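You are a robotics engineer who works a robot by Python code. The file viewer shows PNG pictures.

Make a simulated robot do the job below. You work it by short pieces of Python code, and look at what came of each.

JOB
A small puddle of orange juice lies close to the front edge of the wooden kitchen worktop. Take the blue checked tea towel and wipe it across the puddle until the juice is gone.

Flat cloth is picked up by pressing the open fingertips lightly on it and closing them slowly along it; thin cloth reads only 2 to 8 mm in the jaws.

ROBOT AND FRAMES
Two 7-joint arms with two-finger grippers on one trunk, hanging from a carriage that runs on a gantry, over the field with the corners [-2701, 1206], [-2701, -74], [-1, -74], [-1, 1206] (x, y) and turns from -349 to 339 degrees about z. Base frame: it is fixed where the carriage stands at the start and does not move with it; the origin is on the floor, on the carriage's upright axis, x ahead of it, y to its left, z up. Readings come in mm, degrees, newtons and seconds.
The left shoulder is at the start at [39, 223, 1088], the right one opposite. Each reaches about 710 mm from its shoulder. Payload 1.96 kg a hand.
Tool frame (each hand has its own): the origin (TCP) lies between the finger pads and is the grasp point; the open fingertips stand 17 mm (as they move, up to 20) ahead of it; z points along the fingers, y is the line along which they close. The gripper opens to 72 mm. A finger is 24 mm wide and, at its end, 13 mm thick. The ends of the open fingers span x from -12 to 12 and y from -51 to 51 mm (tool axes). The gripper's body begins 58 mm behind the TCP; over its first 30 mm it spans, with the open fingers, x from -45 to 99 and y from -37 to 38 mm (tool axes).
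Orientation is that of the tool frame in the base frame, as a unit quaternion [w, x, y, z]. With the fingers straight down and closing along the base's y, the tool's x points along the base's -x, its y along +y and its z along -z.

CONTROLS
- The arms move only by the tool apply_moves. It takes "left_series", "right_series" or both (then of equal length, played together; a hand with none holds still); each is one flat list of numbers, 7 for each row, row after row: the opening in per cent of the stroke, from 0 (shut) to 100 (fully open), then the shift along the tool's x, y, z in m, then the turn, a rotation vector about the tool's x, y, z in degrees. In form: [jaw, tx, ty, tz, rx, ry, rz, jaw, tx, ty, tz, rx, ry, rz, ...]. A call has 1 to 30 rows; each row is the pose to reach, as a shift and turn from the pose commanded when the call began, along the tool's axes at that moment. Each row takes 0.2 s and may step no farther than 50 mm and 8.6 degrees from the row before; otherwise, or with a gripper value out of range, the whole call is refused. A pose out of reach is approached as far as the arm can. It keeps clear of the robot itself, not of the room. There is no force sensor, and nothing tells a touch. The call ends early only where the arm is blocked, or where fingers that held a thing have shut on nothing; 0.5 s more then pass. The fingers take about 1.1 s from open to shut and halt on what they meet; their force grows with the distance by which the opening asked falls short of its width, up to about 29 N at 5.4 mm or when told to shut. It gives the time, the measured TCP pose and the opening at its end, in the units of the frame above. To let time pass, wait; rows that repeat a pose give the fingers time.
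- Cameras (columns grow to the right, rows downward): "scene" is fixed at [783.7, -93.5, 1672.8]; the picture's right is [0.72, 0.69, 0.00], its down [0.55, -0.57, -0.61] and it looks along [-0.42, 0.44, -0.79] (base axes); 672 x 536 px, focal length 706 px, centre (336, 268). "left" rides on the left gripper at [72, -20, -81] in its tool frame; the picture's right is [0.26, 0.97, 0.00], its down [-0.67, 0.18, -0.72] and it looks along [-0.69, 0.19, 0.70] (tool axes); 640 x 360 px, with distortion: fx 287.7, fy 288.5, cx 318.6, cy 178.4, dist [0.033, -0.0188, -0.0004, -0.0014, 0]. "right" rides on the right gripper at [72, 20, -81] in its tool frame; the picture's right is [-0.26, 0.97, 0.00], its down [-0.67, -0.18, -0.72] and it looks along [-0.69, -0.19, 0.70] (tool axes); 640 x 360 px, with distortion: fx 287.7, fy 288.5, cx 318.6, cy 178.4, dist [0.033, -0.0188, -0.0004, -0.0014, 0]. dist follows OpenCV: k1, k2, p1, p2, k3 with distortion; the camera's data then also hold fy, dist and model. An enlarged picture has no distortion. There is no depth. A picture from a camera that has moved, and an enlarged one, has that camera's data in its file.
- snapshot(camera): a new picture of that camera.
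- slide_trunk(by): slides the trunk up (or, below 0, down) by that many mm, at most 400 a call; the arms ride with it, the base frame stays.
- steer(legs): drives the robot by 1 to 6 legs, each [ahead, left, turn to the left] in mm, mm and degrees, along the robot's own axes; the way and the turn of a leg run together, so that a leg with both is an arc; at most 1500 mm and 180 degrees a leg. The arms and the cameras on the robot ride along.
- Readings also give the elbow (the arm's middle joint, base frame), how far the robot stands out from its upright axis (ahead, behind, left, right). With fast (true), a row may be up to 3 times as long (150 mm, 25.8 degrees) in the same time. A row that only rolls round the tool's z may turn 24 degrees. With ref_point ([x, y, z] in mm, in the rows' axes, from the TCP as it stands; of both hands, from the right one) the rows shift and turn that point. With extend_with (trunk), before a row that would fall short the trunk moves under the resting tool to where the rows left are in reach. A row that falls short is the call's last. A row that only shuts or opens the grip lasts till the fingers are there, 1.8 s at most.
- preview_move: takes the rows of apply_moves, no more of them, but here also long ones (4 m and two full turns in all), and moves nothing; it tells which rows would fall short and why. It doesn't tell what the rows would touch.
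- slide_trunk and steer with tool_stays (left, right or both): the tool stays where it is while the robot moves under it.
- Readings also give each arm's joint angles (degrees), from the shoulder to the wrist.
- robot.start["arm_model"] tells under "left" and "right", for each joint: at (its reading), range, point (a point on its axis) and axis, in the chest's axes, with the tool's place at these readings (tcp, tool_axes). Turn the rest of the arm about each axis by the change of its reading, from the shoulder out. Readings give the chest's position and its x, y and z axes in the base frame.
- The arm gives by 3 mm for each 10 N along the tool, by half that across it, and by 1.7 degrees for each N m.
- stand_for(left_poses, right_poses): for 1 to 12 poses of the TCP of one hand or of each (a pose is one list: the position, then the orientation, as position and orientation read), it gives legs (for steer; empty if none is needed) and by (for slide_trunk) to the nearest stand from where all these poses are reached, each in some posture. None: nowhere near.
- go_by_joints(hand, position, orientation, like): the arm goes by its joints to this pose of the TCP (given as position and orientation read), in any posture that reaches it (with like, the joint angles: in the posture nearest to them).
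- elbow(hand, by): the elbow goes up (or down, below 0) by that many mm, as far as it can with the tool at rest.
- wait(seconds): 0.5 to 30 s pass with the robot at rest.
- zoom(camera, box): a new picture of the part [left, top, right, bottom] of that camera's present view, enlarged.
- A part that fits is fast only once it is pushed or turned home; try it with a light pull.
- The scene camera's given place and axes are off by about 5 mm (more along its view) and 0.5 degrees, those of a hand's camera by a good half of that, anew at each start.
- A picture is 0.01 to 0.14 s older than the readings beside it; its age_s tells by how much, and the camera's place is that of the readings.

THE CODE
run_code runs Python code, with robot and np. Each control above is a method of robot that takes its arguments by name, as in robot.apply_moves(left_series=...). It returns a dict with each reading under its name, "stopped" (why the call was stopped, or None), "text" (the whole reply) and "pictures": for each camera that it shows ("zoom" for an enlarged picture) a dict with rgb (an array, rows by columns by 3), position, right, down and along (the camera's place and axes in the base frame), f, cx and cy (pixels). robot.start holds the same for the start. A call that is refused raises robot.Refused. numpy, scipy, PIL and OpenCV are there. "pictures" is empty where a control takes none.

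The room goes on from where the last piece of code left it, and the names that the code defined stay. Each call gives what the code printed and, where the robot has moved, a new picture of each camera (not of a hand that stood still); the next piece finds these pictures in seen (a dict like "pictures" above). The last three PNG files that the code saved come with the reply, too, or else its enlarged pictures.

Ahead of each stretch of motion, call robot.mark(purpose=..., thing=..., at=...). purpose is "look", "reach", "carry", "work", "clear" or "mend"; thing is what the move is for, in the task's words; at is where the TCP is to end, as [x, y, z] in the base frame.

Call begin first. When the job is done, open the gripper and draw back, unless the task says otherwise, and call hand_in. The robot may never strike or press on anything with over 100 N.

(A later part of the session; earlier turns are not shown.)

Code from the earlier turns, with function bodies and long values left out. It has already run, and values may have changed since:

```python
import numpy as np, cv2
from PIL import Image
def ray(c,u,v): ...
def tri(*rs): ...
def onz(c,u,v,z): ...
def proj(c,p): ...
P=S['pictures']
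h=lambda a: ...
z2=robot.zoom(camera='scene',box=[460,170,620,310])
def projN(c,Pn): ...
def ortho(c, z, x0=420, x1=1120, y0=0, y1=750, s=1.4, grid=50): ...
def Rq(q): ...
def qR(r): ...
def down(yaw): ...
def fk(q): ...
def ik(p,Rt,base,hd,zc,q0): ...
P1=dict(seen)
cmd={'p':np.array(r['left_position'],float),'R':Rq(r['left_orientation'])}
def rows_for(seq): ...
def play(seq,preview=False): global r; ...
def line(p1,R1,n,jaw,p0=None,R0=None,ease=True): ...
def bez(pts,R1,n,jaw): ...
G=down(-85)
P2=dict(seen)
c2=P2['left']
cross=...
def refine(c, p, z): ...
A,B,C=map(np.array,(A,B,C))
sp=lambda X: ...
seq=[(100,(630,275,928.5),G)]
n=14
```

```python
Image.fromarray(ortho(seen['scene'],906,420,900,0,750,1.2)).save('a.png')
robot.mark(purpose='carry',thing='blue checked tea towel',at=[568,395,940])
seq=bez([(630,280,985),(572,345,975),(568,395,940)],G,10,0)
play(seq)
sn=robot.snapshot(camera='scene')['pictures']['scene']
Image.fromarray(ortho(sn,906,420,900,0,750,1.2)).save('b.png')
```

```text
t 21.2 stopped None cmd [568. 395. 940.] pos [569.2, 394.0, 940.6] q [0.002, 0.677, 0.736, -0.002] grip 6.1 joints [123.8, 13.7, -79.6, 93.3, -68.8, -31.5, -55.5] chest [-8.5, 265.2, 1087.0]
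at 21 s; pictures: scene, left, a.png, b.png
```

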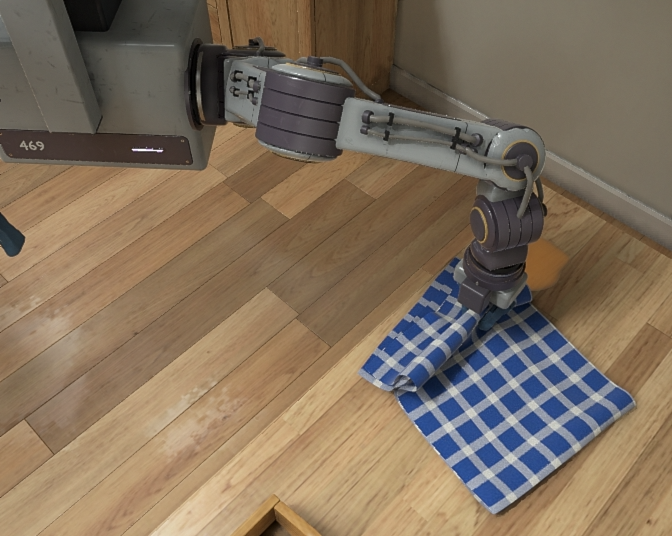

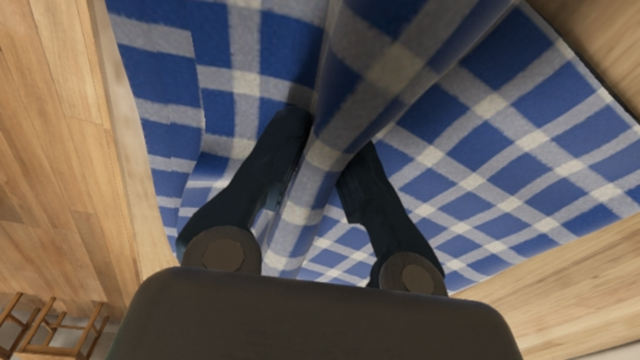

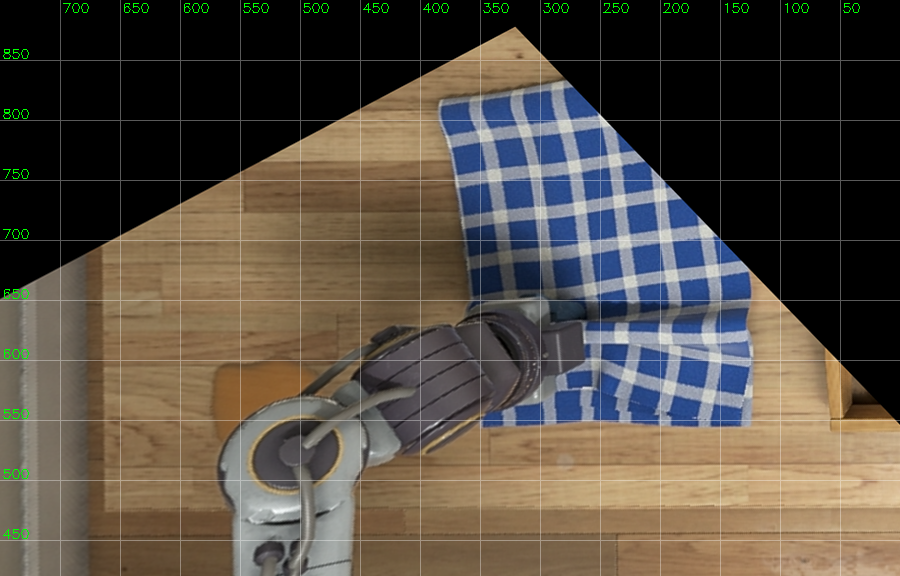

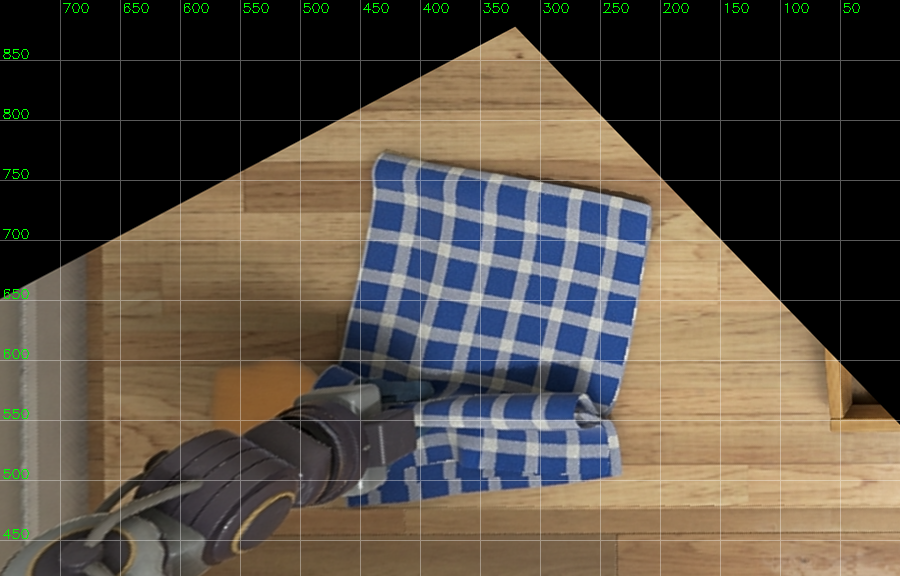

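```python
robot.mark(purpose='work',thing='puddle of orange juice',at=[568,535,932])
seq=[(0,(568,398,935),G),(0,(568,405,932),G)]+line((568,535,932),G,13,0,p0=(568,405,932),ease=False)
play(seq)
sn=robot.zoom(camera='scene',box=[400,140,672,400])['pictures']['zoom']
Image.fromarray(sn['rgb']).save('a.png')
Image.fromarray(ortho(sn,906,420,820,300,750,2)).save('b.png')
```

```text
t 24.6 stopped None cmd [568. 535. 932.] pos [569.4, 532.6, 931.8] q [0.002, 0.677, 0.736, -0.002] grip 6.1 joints [128.5, 36.1, -89.4, 81.5, -69.4, -33.5, -69.3] chest [-8.2, 265.0, 1087.1]
at 25 s; pictures: scene, left, a.png, b.png
```

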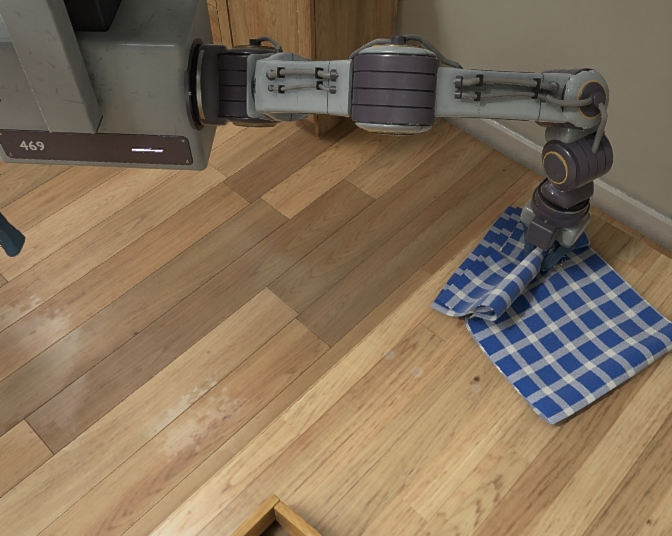

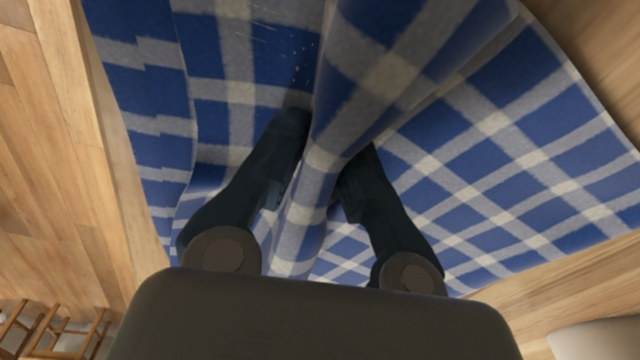

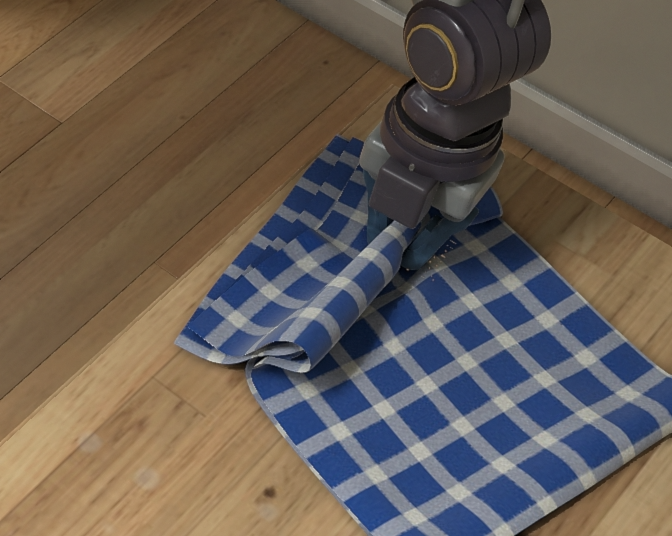

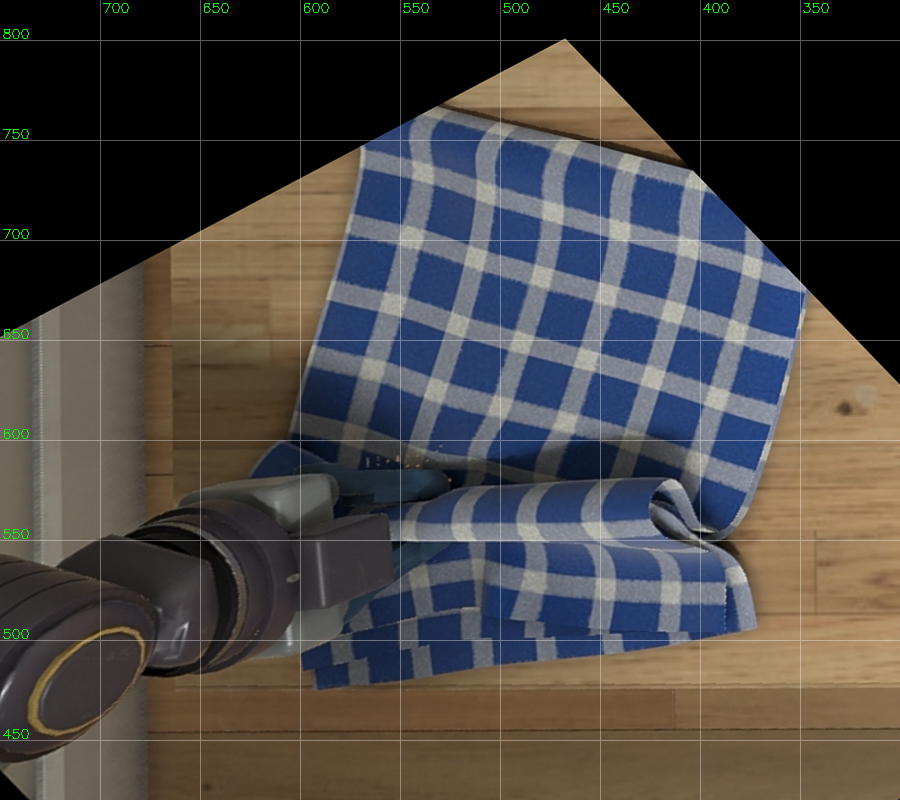

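```python
from scipy.interpolate import CubicSpline
def path(pts,step,jaw=0,Rt=None):
    pts=np.array([cmd['p']]+[np.array(p,float) for p in pts]);d=np.r_[0,np.cumsum(np.linalg.norm(np.diff(pts,axis=0),axis=1))]
    n=int(np.ceil(d[-1]/step));s=np.linspace(0,d[-1],n+1)[1:]
    return [(jaw,np.array([np.interp(t,d,pts[:,k]) for k in range(3)]),Rt or G) for t in s]
robot.mark(purpose='work',thing='puddle of orange juice',at=[600,385,934])
z=931.5
seq=path([(568,575,z),(572,587,z),(584,592,z),(596,587,z),(601,575,z),(601,430,z),(600,385,934)],10)
print(len(seq))
play(seq)
sn=robot.zoom(camera='scene',box=[440,160,640,340])['pictures']['zoom']
Image.fromarray(sn['rgb']).save('a.png')
sn=robot.snapshot(camera='scene')['pictures']['scene']
Image.fromarray(ortho(sn,906,420,900,0,750,1.2)).save('b.png')
```

```text
29
t 30.8 stopped None cmd [600. 385. 934.] pos [599.6, 385.0, 934.0] q [0.0, 0.676, 0.737, 0.0] grip 6.1 joints [125.0, 19.0, -72.6, 82.7, -64.2, -36.3, -50.6] chest [-8.6, 265.3, 1087.0]
at 31 s; pictures: scene, left, a.png, b.png
```

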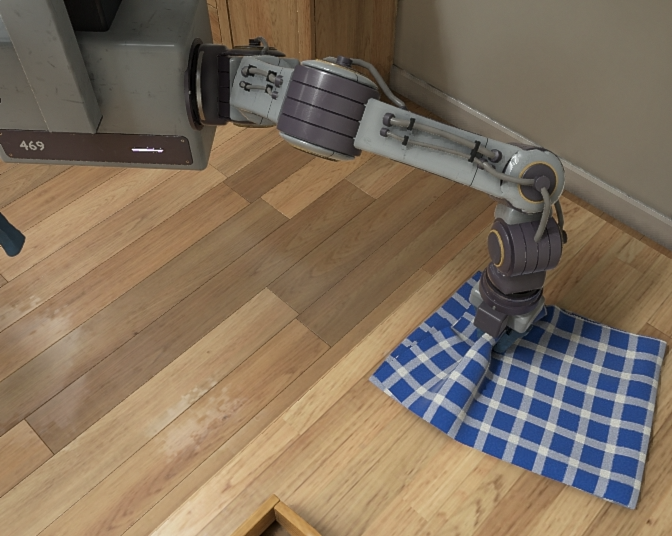

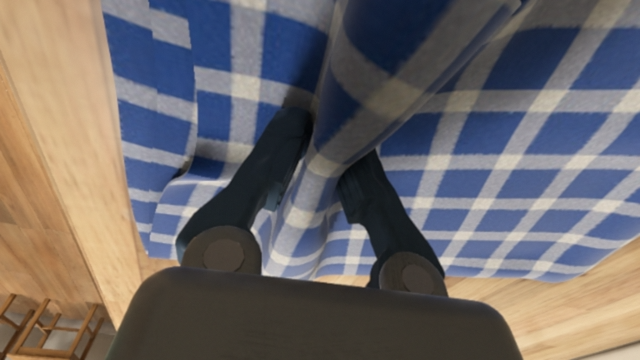

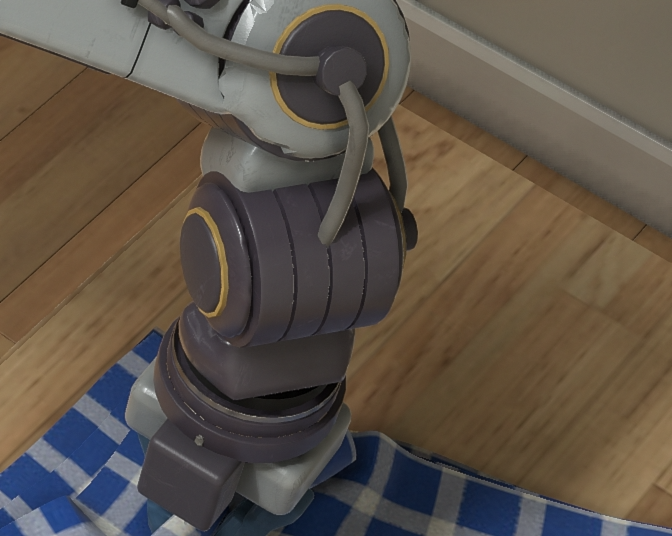

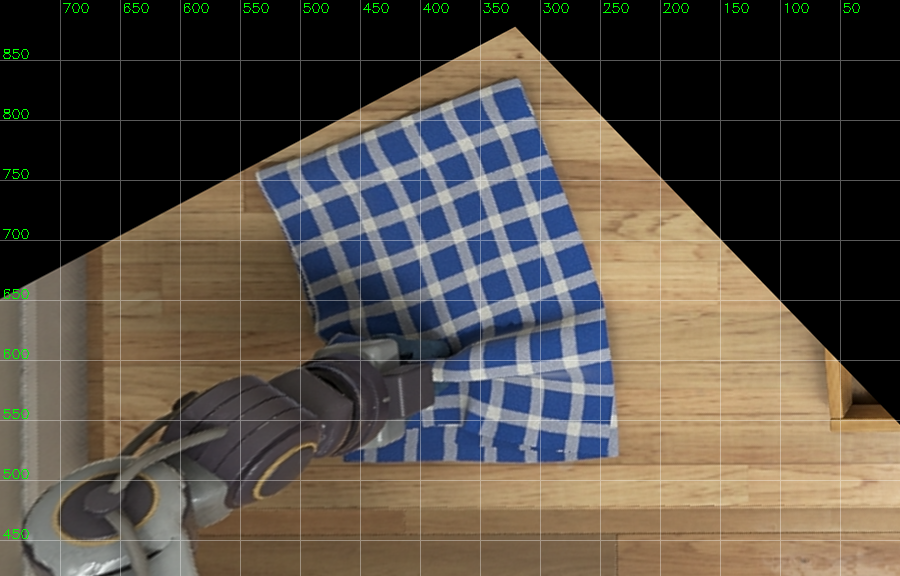

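```python
robot.mark(purpose='carry',thing='blue checked tea towel',at=[606,256,935])
play(bez([(603,350,950),(606,275,950),(606,256,935)],G,9,0))
sn=robot.zoom(camera='scene',box=[460,170,620,310])['pictures']['zoom']
Image.fromarray(np.hstack([z2['pictures']['zoom']['rgb'],sn['rgb']])).save('a.png')
sn2=robot.snapshot(camera='scene')['pictures']['scene']
Image.fromarray(ortho(sn2,906,420,900,0,750,1.2)).save('b.png')
```

```text
t 32.9 stopped None cmd [606. 256. 935.] pos [604.5, 256.4, 935.1] q [0.0, 0.676, 0.737, 0.0] grip 6.1 joints [123.7, 10.7, -57.0, 73.7, -60.4, -42.5, -31.5] chest [-8.6, 265.5, 1087.0]
at 33 s; pictures: scene, left, a.png, b.png
```

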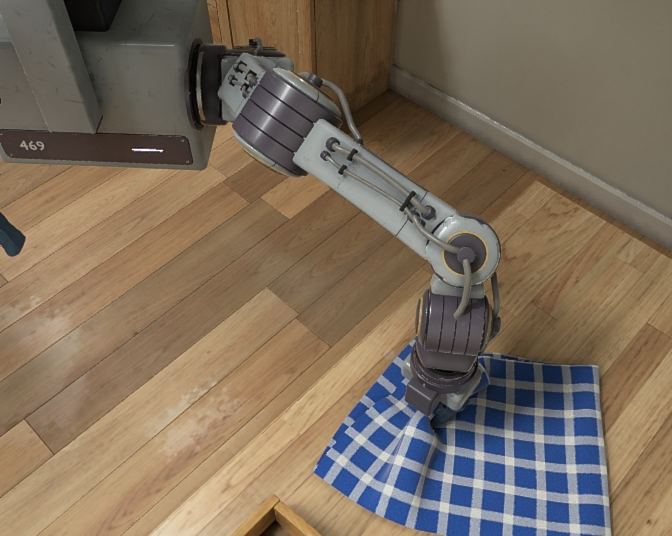

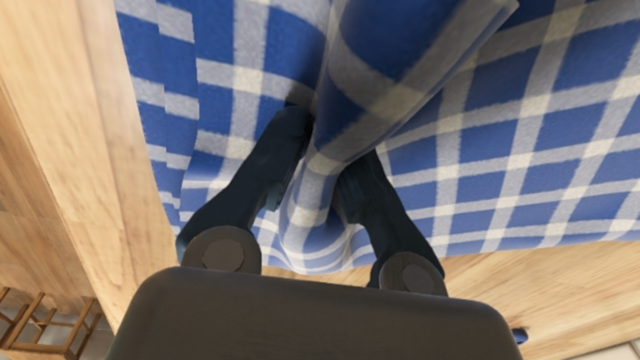

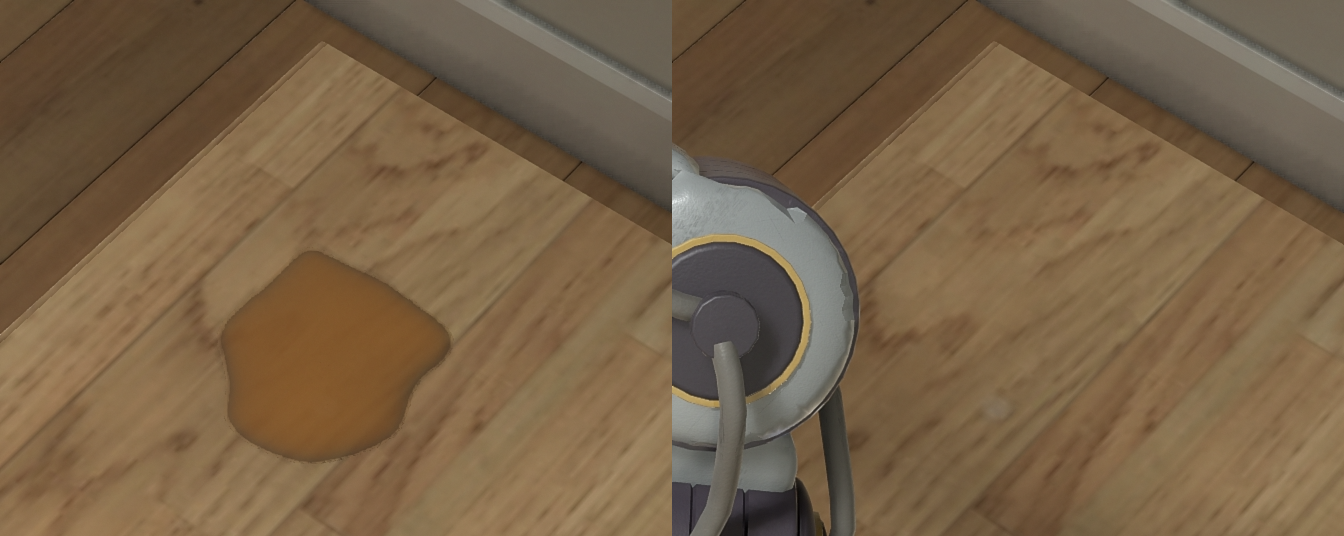

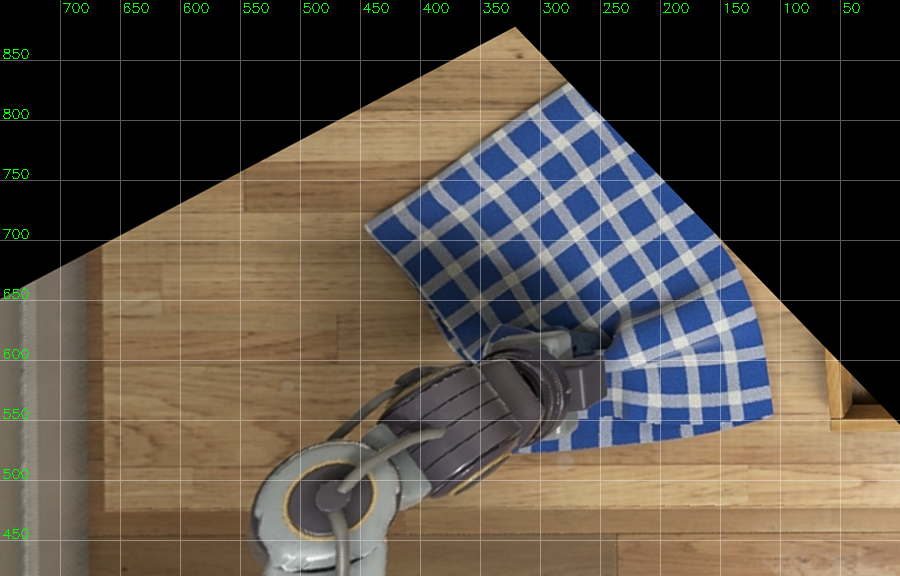

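```python
a=robot.zoom(camera='scene',box=[490,220,600,308])['pictures']['zoom']['rgb']
b=robot.zoom(camera='scene',box=[335,310,445,398])['pictures']['zoom']['rgb']
Image.fromarray(np.hstack([a,b])).save('a.png')
def chroma(im):
    f=cv2.GaussianBlur(im.astype(np.float32),(0,0),2);c=f[...,2]/f[...,0]
    return np.clip((c-.3)/.4*255,0,255).astype(np.uint8)
o=z2['pictures']['zoom']['rgb'];n_=sn['rgb']
ra=cv2.GaussianBlur(n_.astype(np.float32),(0,0),2)/cv2.GaussianBlur(o.astype(np.float32),(0,0),2)
Image.fromarray(np.hstack([np.dstack([chroma(n_)]*3),np.clip(128+(ra-1)*600,0,255).astype(np.uint8)])).save('b.png')
```

```text
at 33 s; pictures: a.png, b.png
```

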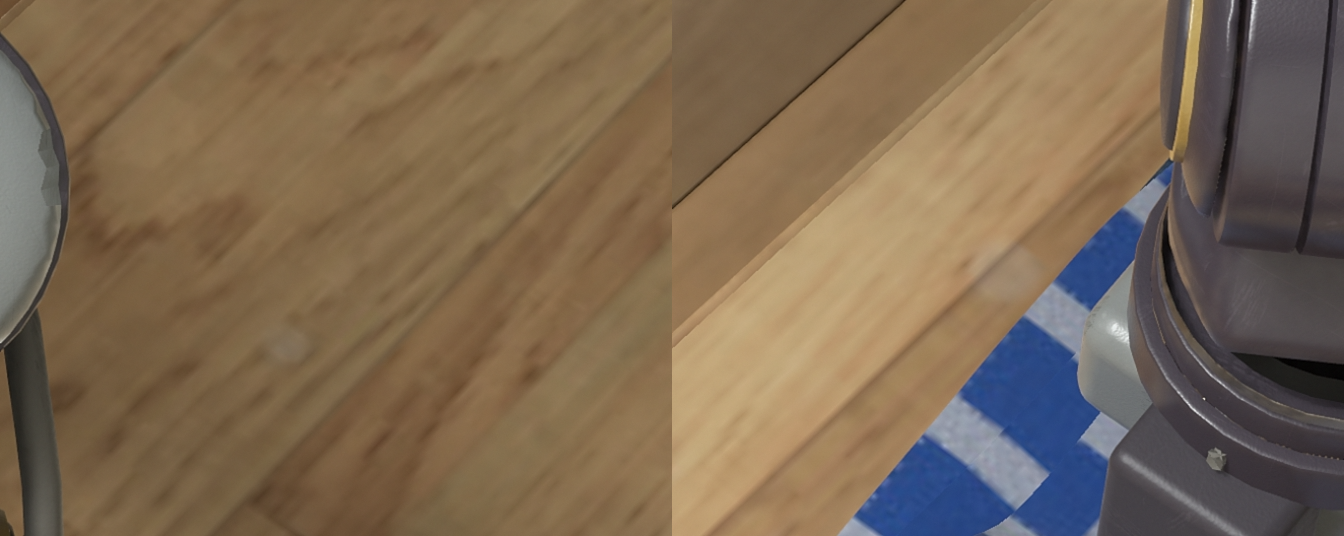

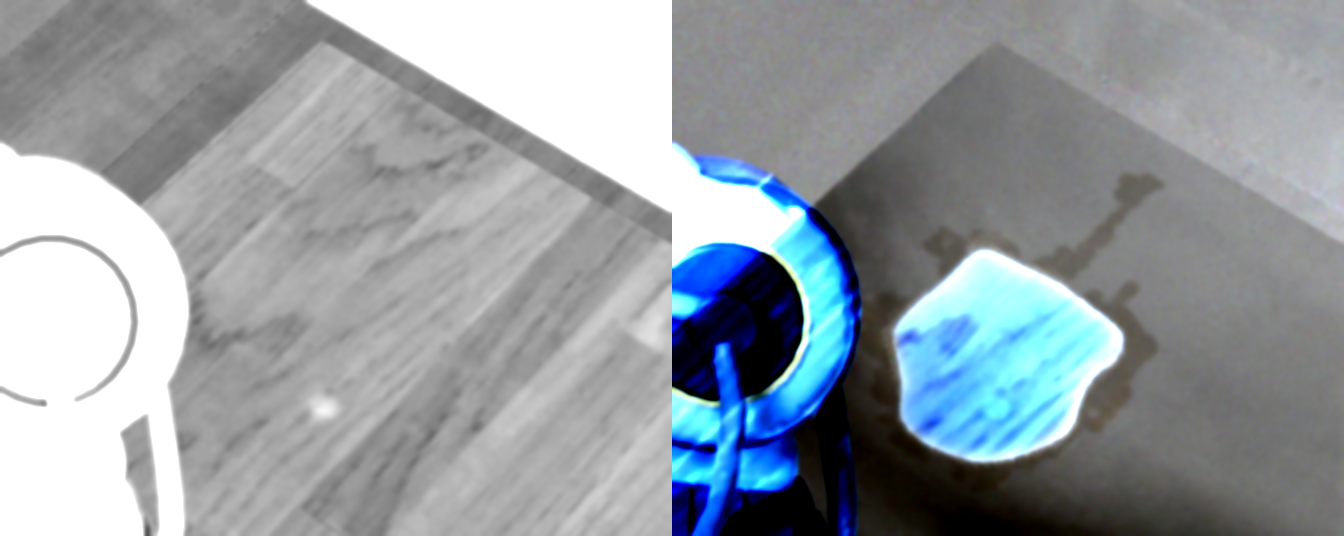

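```python
def zavg(box,n=4):
    ims=[robot.zoom(camera='scene',box=box)['pictures']['zoom'] for _ in range(n)]
    c=dict(ims[0]);c['rgb']=np.mean([i['rgb'].astype(np.float32) for i in ims],0);return c
w1=zavg([460,170,620,310])
def ratio(n_,o,s=1.5): return cv2.GaussianBlur(n_.astype(np.float32),(0,0),s)/np.maximum(1,cv2.GaussianBlur(o.astype(np.float32),(0,0),s))
ra=ratio(w1['rgb'],o)
np.set_printoptions(precision=3)
for name,(u,v),(u2,v2) in [('streak end',(465,185),(490,205)),('streak',(425,237),(445,250)),('right',(470,345),(500,345)),('low',(422,415),(447,425)),('left',(268,243),(262,215))]:
    m=lambda u,v:ra[v-3:v+4,u-3:u+4].mean((0,1))
    print(name,onz(w1,u,v,904),m(u,v)/m(u2,v2))
print('puddle',1/ra[330:380,320:380].mean((0,1)))
print('edge profile');print((o[335:345,438:460].astype(float).mean(0)/w1['rgb'][335:345,438:460].mean(0)))
np.set_printoptions(precision=1)
c=dict(w1);c['rgb']=np.clip(150+(ra-.95)*1200,0,255).astype(np.uint8)
Image.fromarray(ortho(c,904,460,700,420,690,3.5)).save('a.png')
s1=robot.snapshot(camera='scene')['pictures']['scene']
rb=ratio(s1['rgb'],P['scene']['rgb'],1)
Image.fromarray(np.clip(150+(rb-.95)*700,0,255).astype(np.uint8)).resize((1344,1072)).save('b.png')
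```

```text
streak end [557.062 637.969 904.   ] [0.95  0.941 0.935]
streak [560.511 605.221 904.   ] [0.96  0.948 0.937]
right [600.695 572.574 904.   ] [0.952 0.944 0.925]
low [605.736 533.435 904.   ] [0.984 0.969 0.965]
left [520.023 561.993 904.   ] [0.959 0.955 0.946]
puddle [1.    0.836 0.605]
edge profile
[[0.845 0.722 0.568]
 [0.836 0.723 0.573]
 [0.824 0.713 0.577]
 [0.811 0.707 0.577]
 [0.803 0.704 0.581]
 [0.793 0.696 0.589]
 [0.786 0.697 0.596]
 [0.78  0.699 0.609]
 [0.765 0.692 0.608]
 [0.761 0.694 0.62 ]
 [0.754 0.691 0.617]
 [0.786 0.732 0.661]
 [0.877 0.838 0.777]
 [0.992 0.97  0.938]
 [1.009 0.991 0.967]
 [1.027 1.024 1.023]
 [1.051 1.067 1.086]
 [1.049 1.063 1.085]
 [1.05  1.065 1.088]
 [1.055 1.068 1.091]
 [1.055 1.066 1.089]
 [1.057 1.067 1.086]]
at 33 s; pictures: a.png, b.png
```

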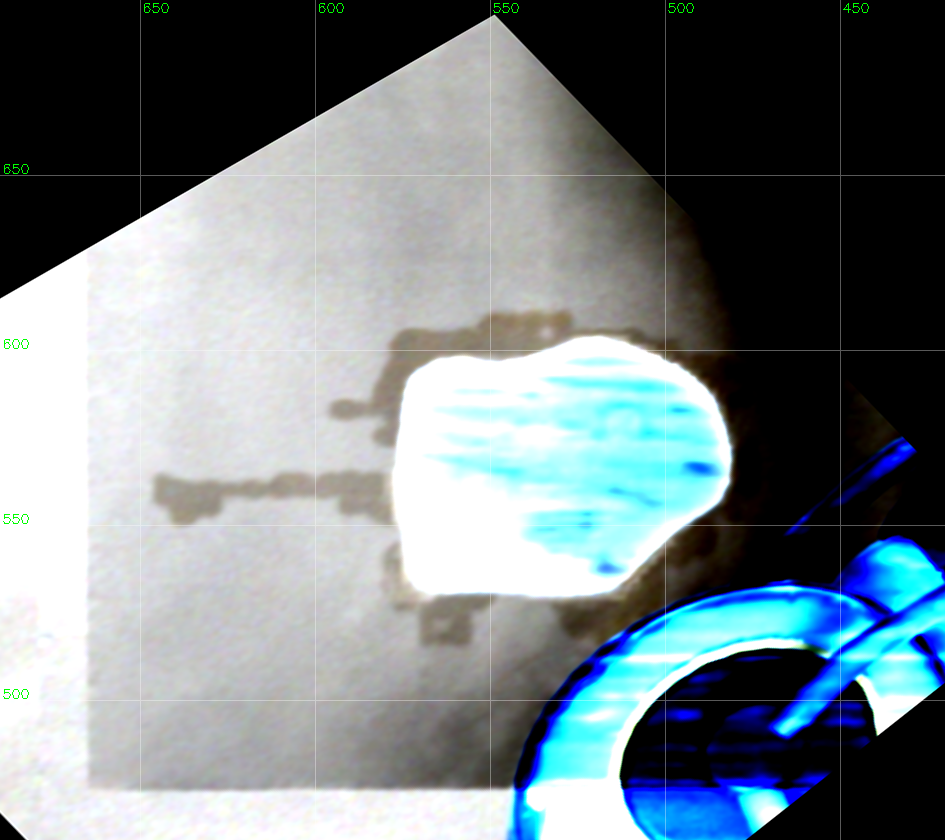

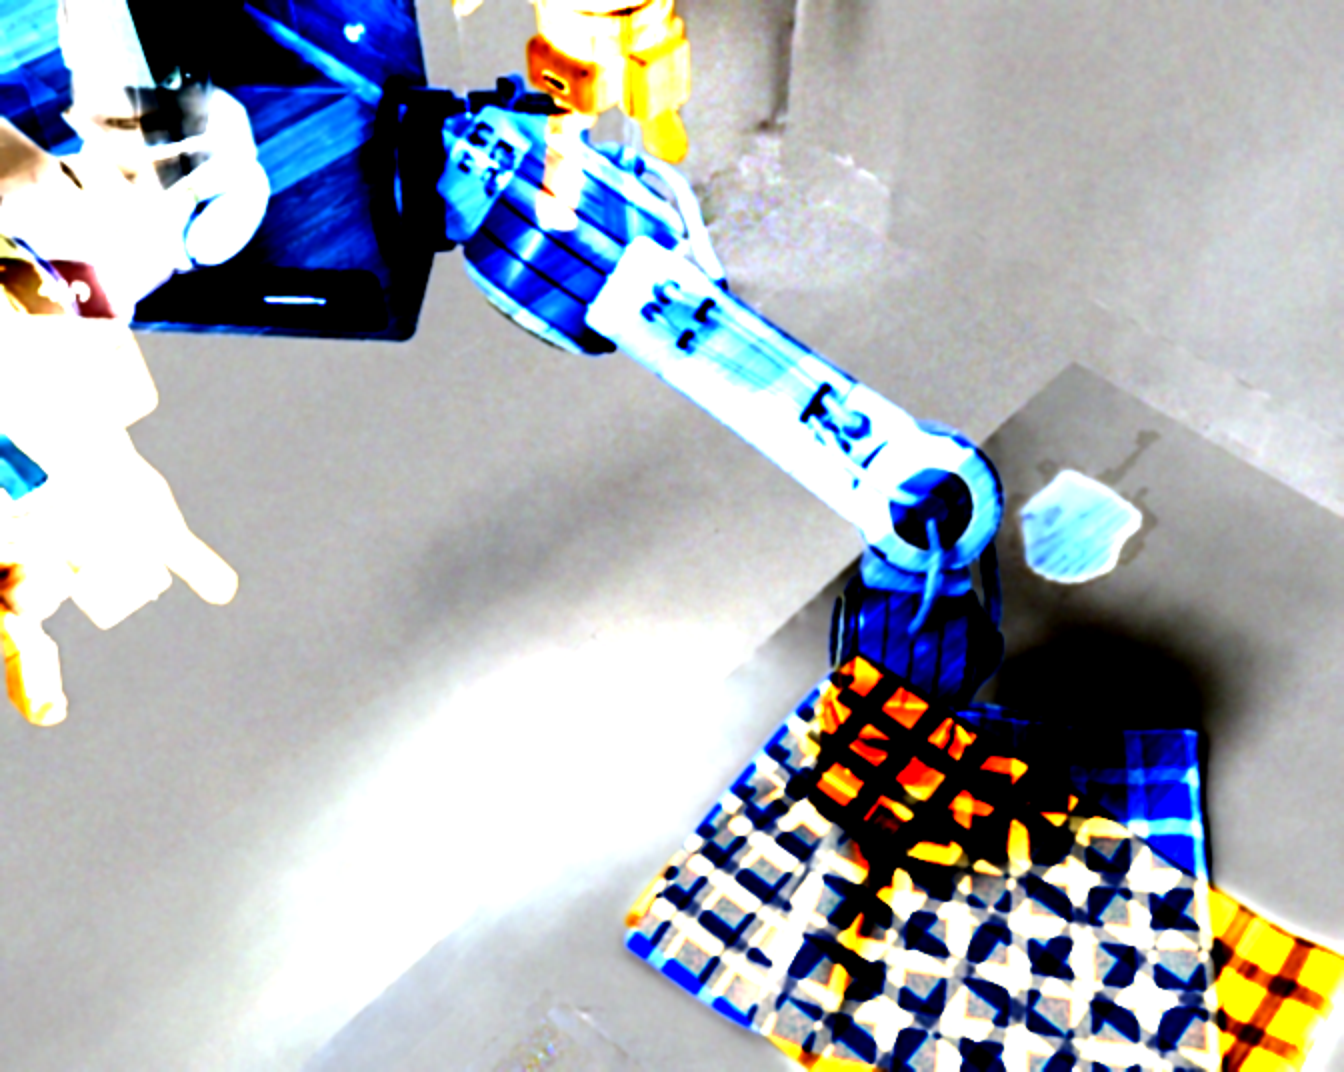

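```python
robot.wait(seconds=8)
w2=zavg([460,170,620,310])
ra2=ratio(w2['rgb'],o)
np.set_printoptions(precision=3)
for name,(u,v),(u2,v2) in [('streak end',(465,185),(490,205)),('streak',(425,237),(445,250)),('right',(470,345),(500,345)),('low',(422,415),(447,425)),('left',(268,243),(262,215)),('shadow ref',(560,470),(600,300))]:
    m=lambda u,v:ra2[v-3:v+4,u-3:u+4].mean((0,1))
    print(name,m(u,v)/m(u2,v2))
np.set_printoptions(precision=1)
c=dict(w2);c['rgb']=np.clip(150+(ra2-.95)*1200,0,255).astype(np.uint8)
d=dict(w2);d['rgb']=np.clip(128+(ratio(w2['rgb'],w1['rgb'])-1)*3000,0,255).astype(np.uint8)
Image.fromarray(np.hstack([ortho(c,904,460,700,420,690,2.5),ortho(d,904,460,700,420,690,2.5)])).save('a.png')
```

```text
streak end [0.973 0.967 0.969]
streak [0.976 0.975 0.969]
right [0.972 0.97  0.959]
low [0.991 0.984 0.983]
left [0.977 0.976 0.971]
shadow ref [0.965 0.962 0.959]
at 41 s; pictures: scene, a.png
```

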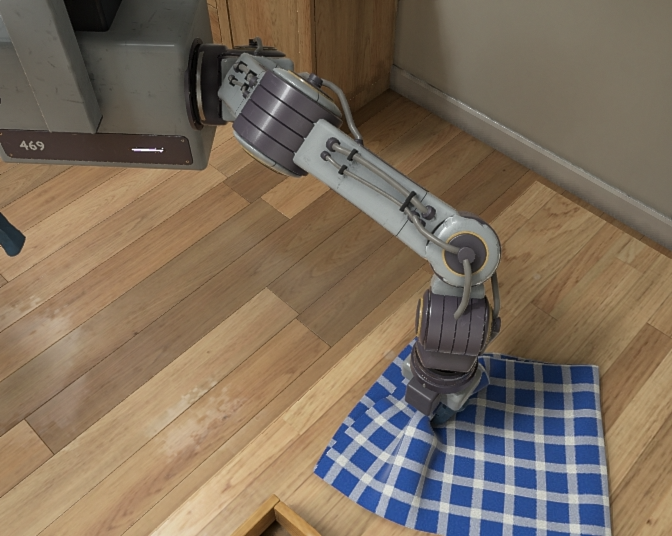

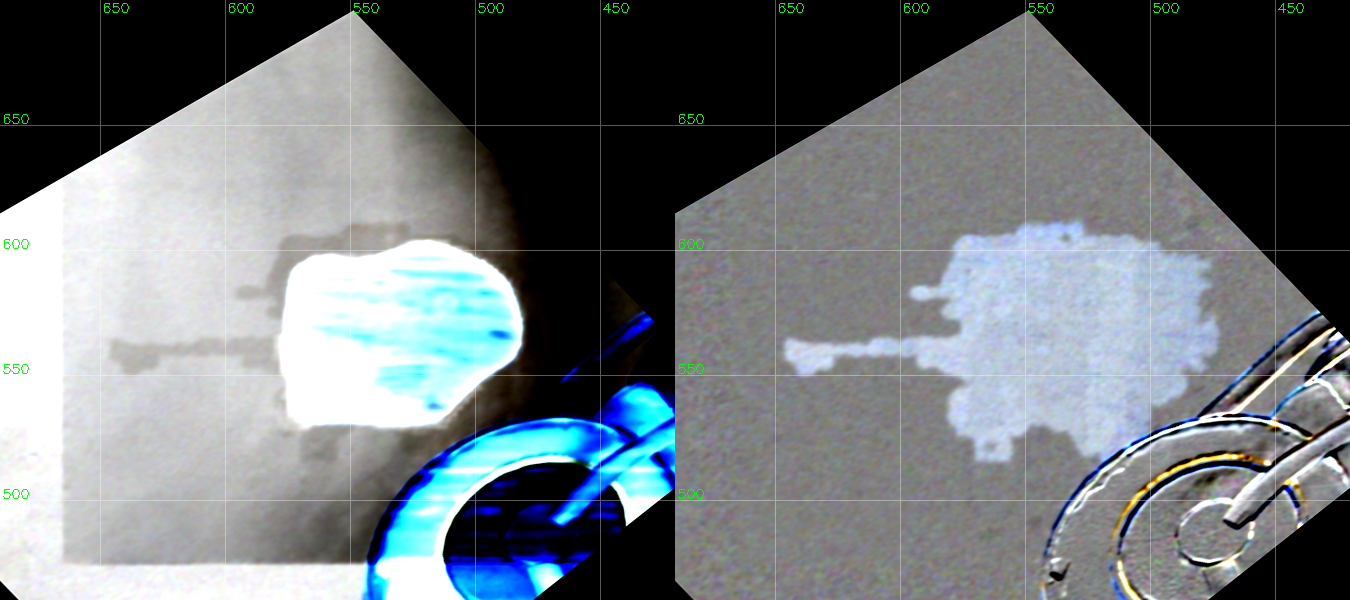

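```python
robot.mark(purpose='clear',thing='blue checked tea towel',at=[500,245,1120])
p0=cmd['p'].copy()
seq=[(60,p0,G)]+bez([(606,256,1060),(500,245,1120)],G,9,60)
play(seq)
s1=robot.snapshot(camera='scene')['pictures']['scene']
rb=ratio(s1['rgb'],P['scene']['rgb'],1)
Image.fromarray(np.hstack([P['scene']['rgb'],np.clip(150+(rb-.95)*500,0,255).astype(np.uint8)])).save('b.png')
Image.fromarray(robot.zoom(camera='scene',box=[380,150,672,383])['pictures']['zoom']['rgb']).save('a.png')
```

```text
t 44.2 stopped None cmd [ 500.  245. 1120.] pos [499.9, 245.9, 1119.0] q [0.0, 0.676, 0.737, 0.0] grip 43.1 joints [156.7, -4.4, -55.4, 88.4, -68.9, -66.9, -20.8] chest [-8.5, 265.2, 1087.1]
at 44 s; pictures: scene, left, b.png, a.png
```

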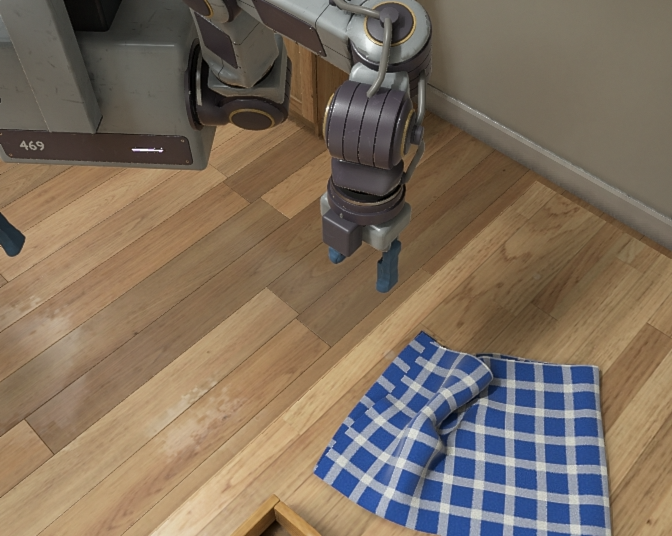

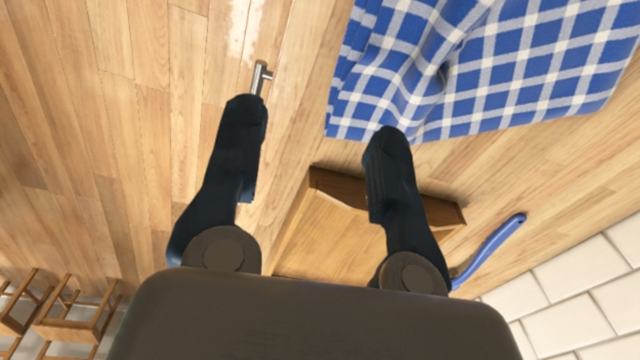

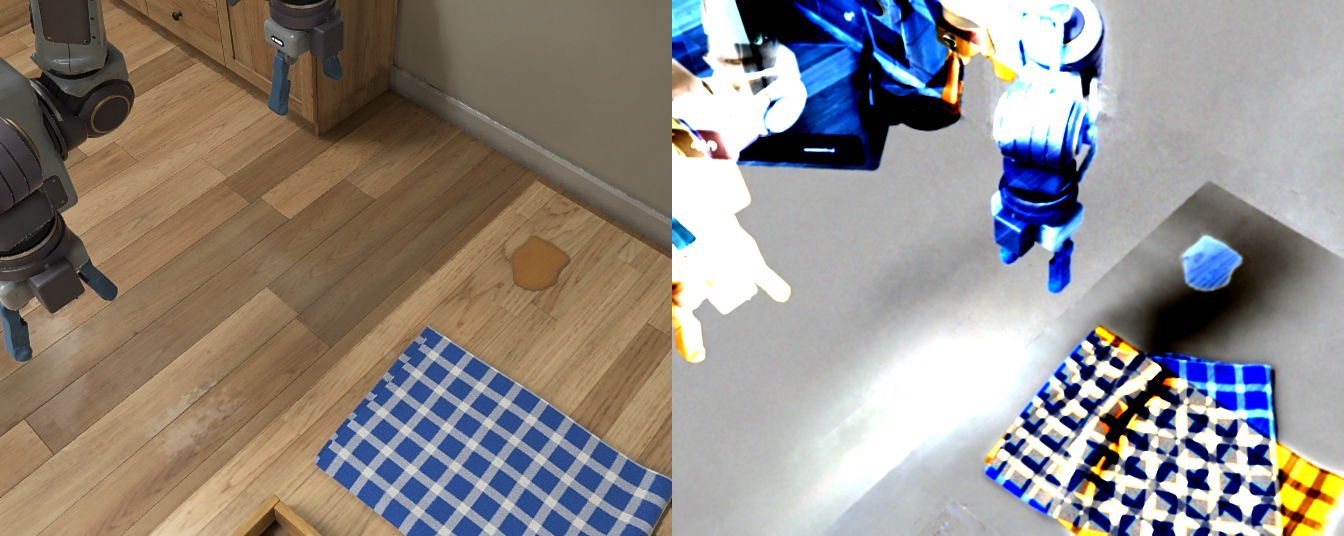

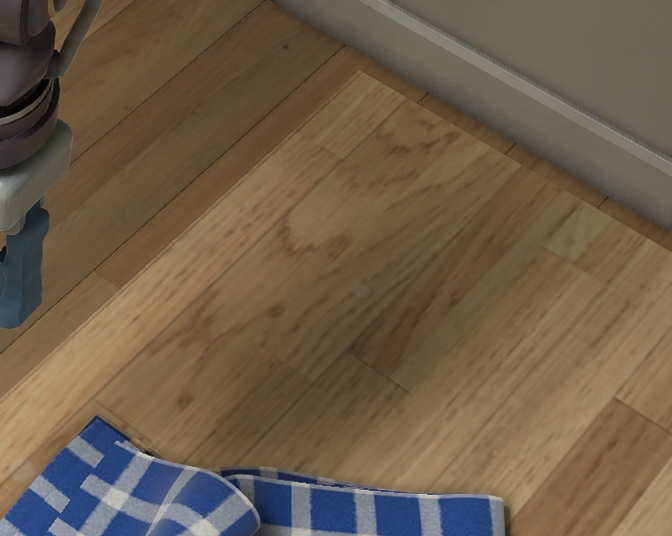

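Request:
hand_in()

```text
Handed in.
```

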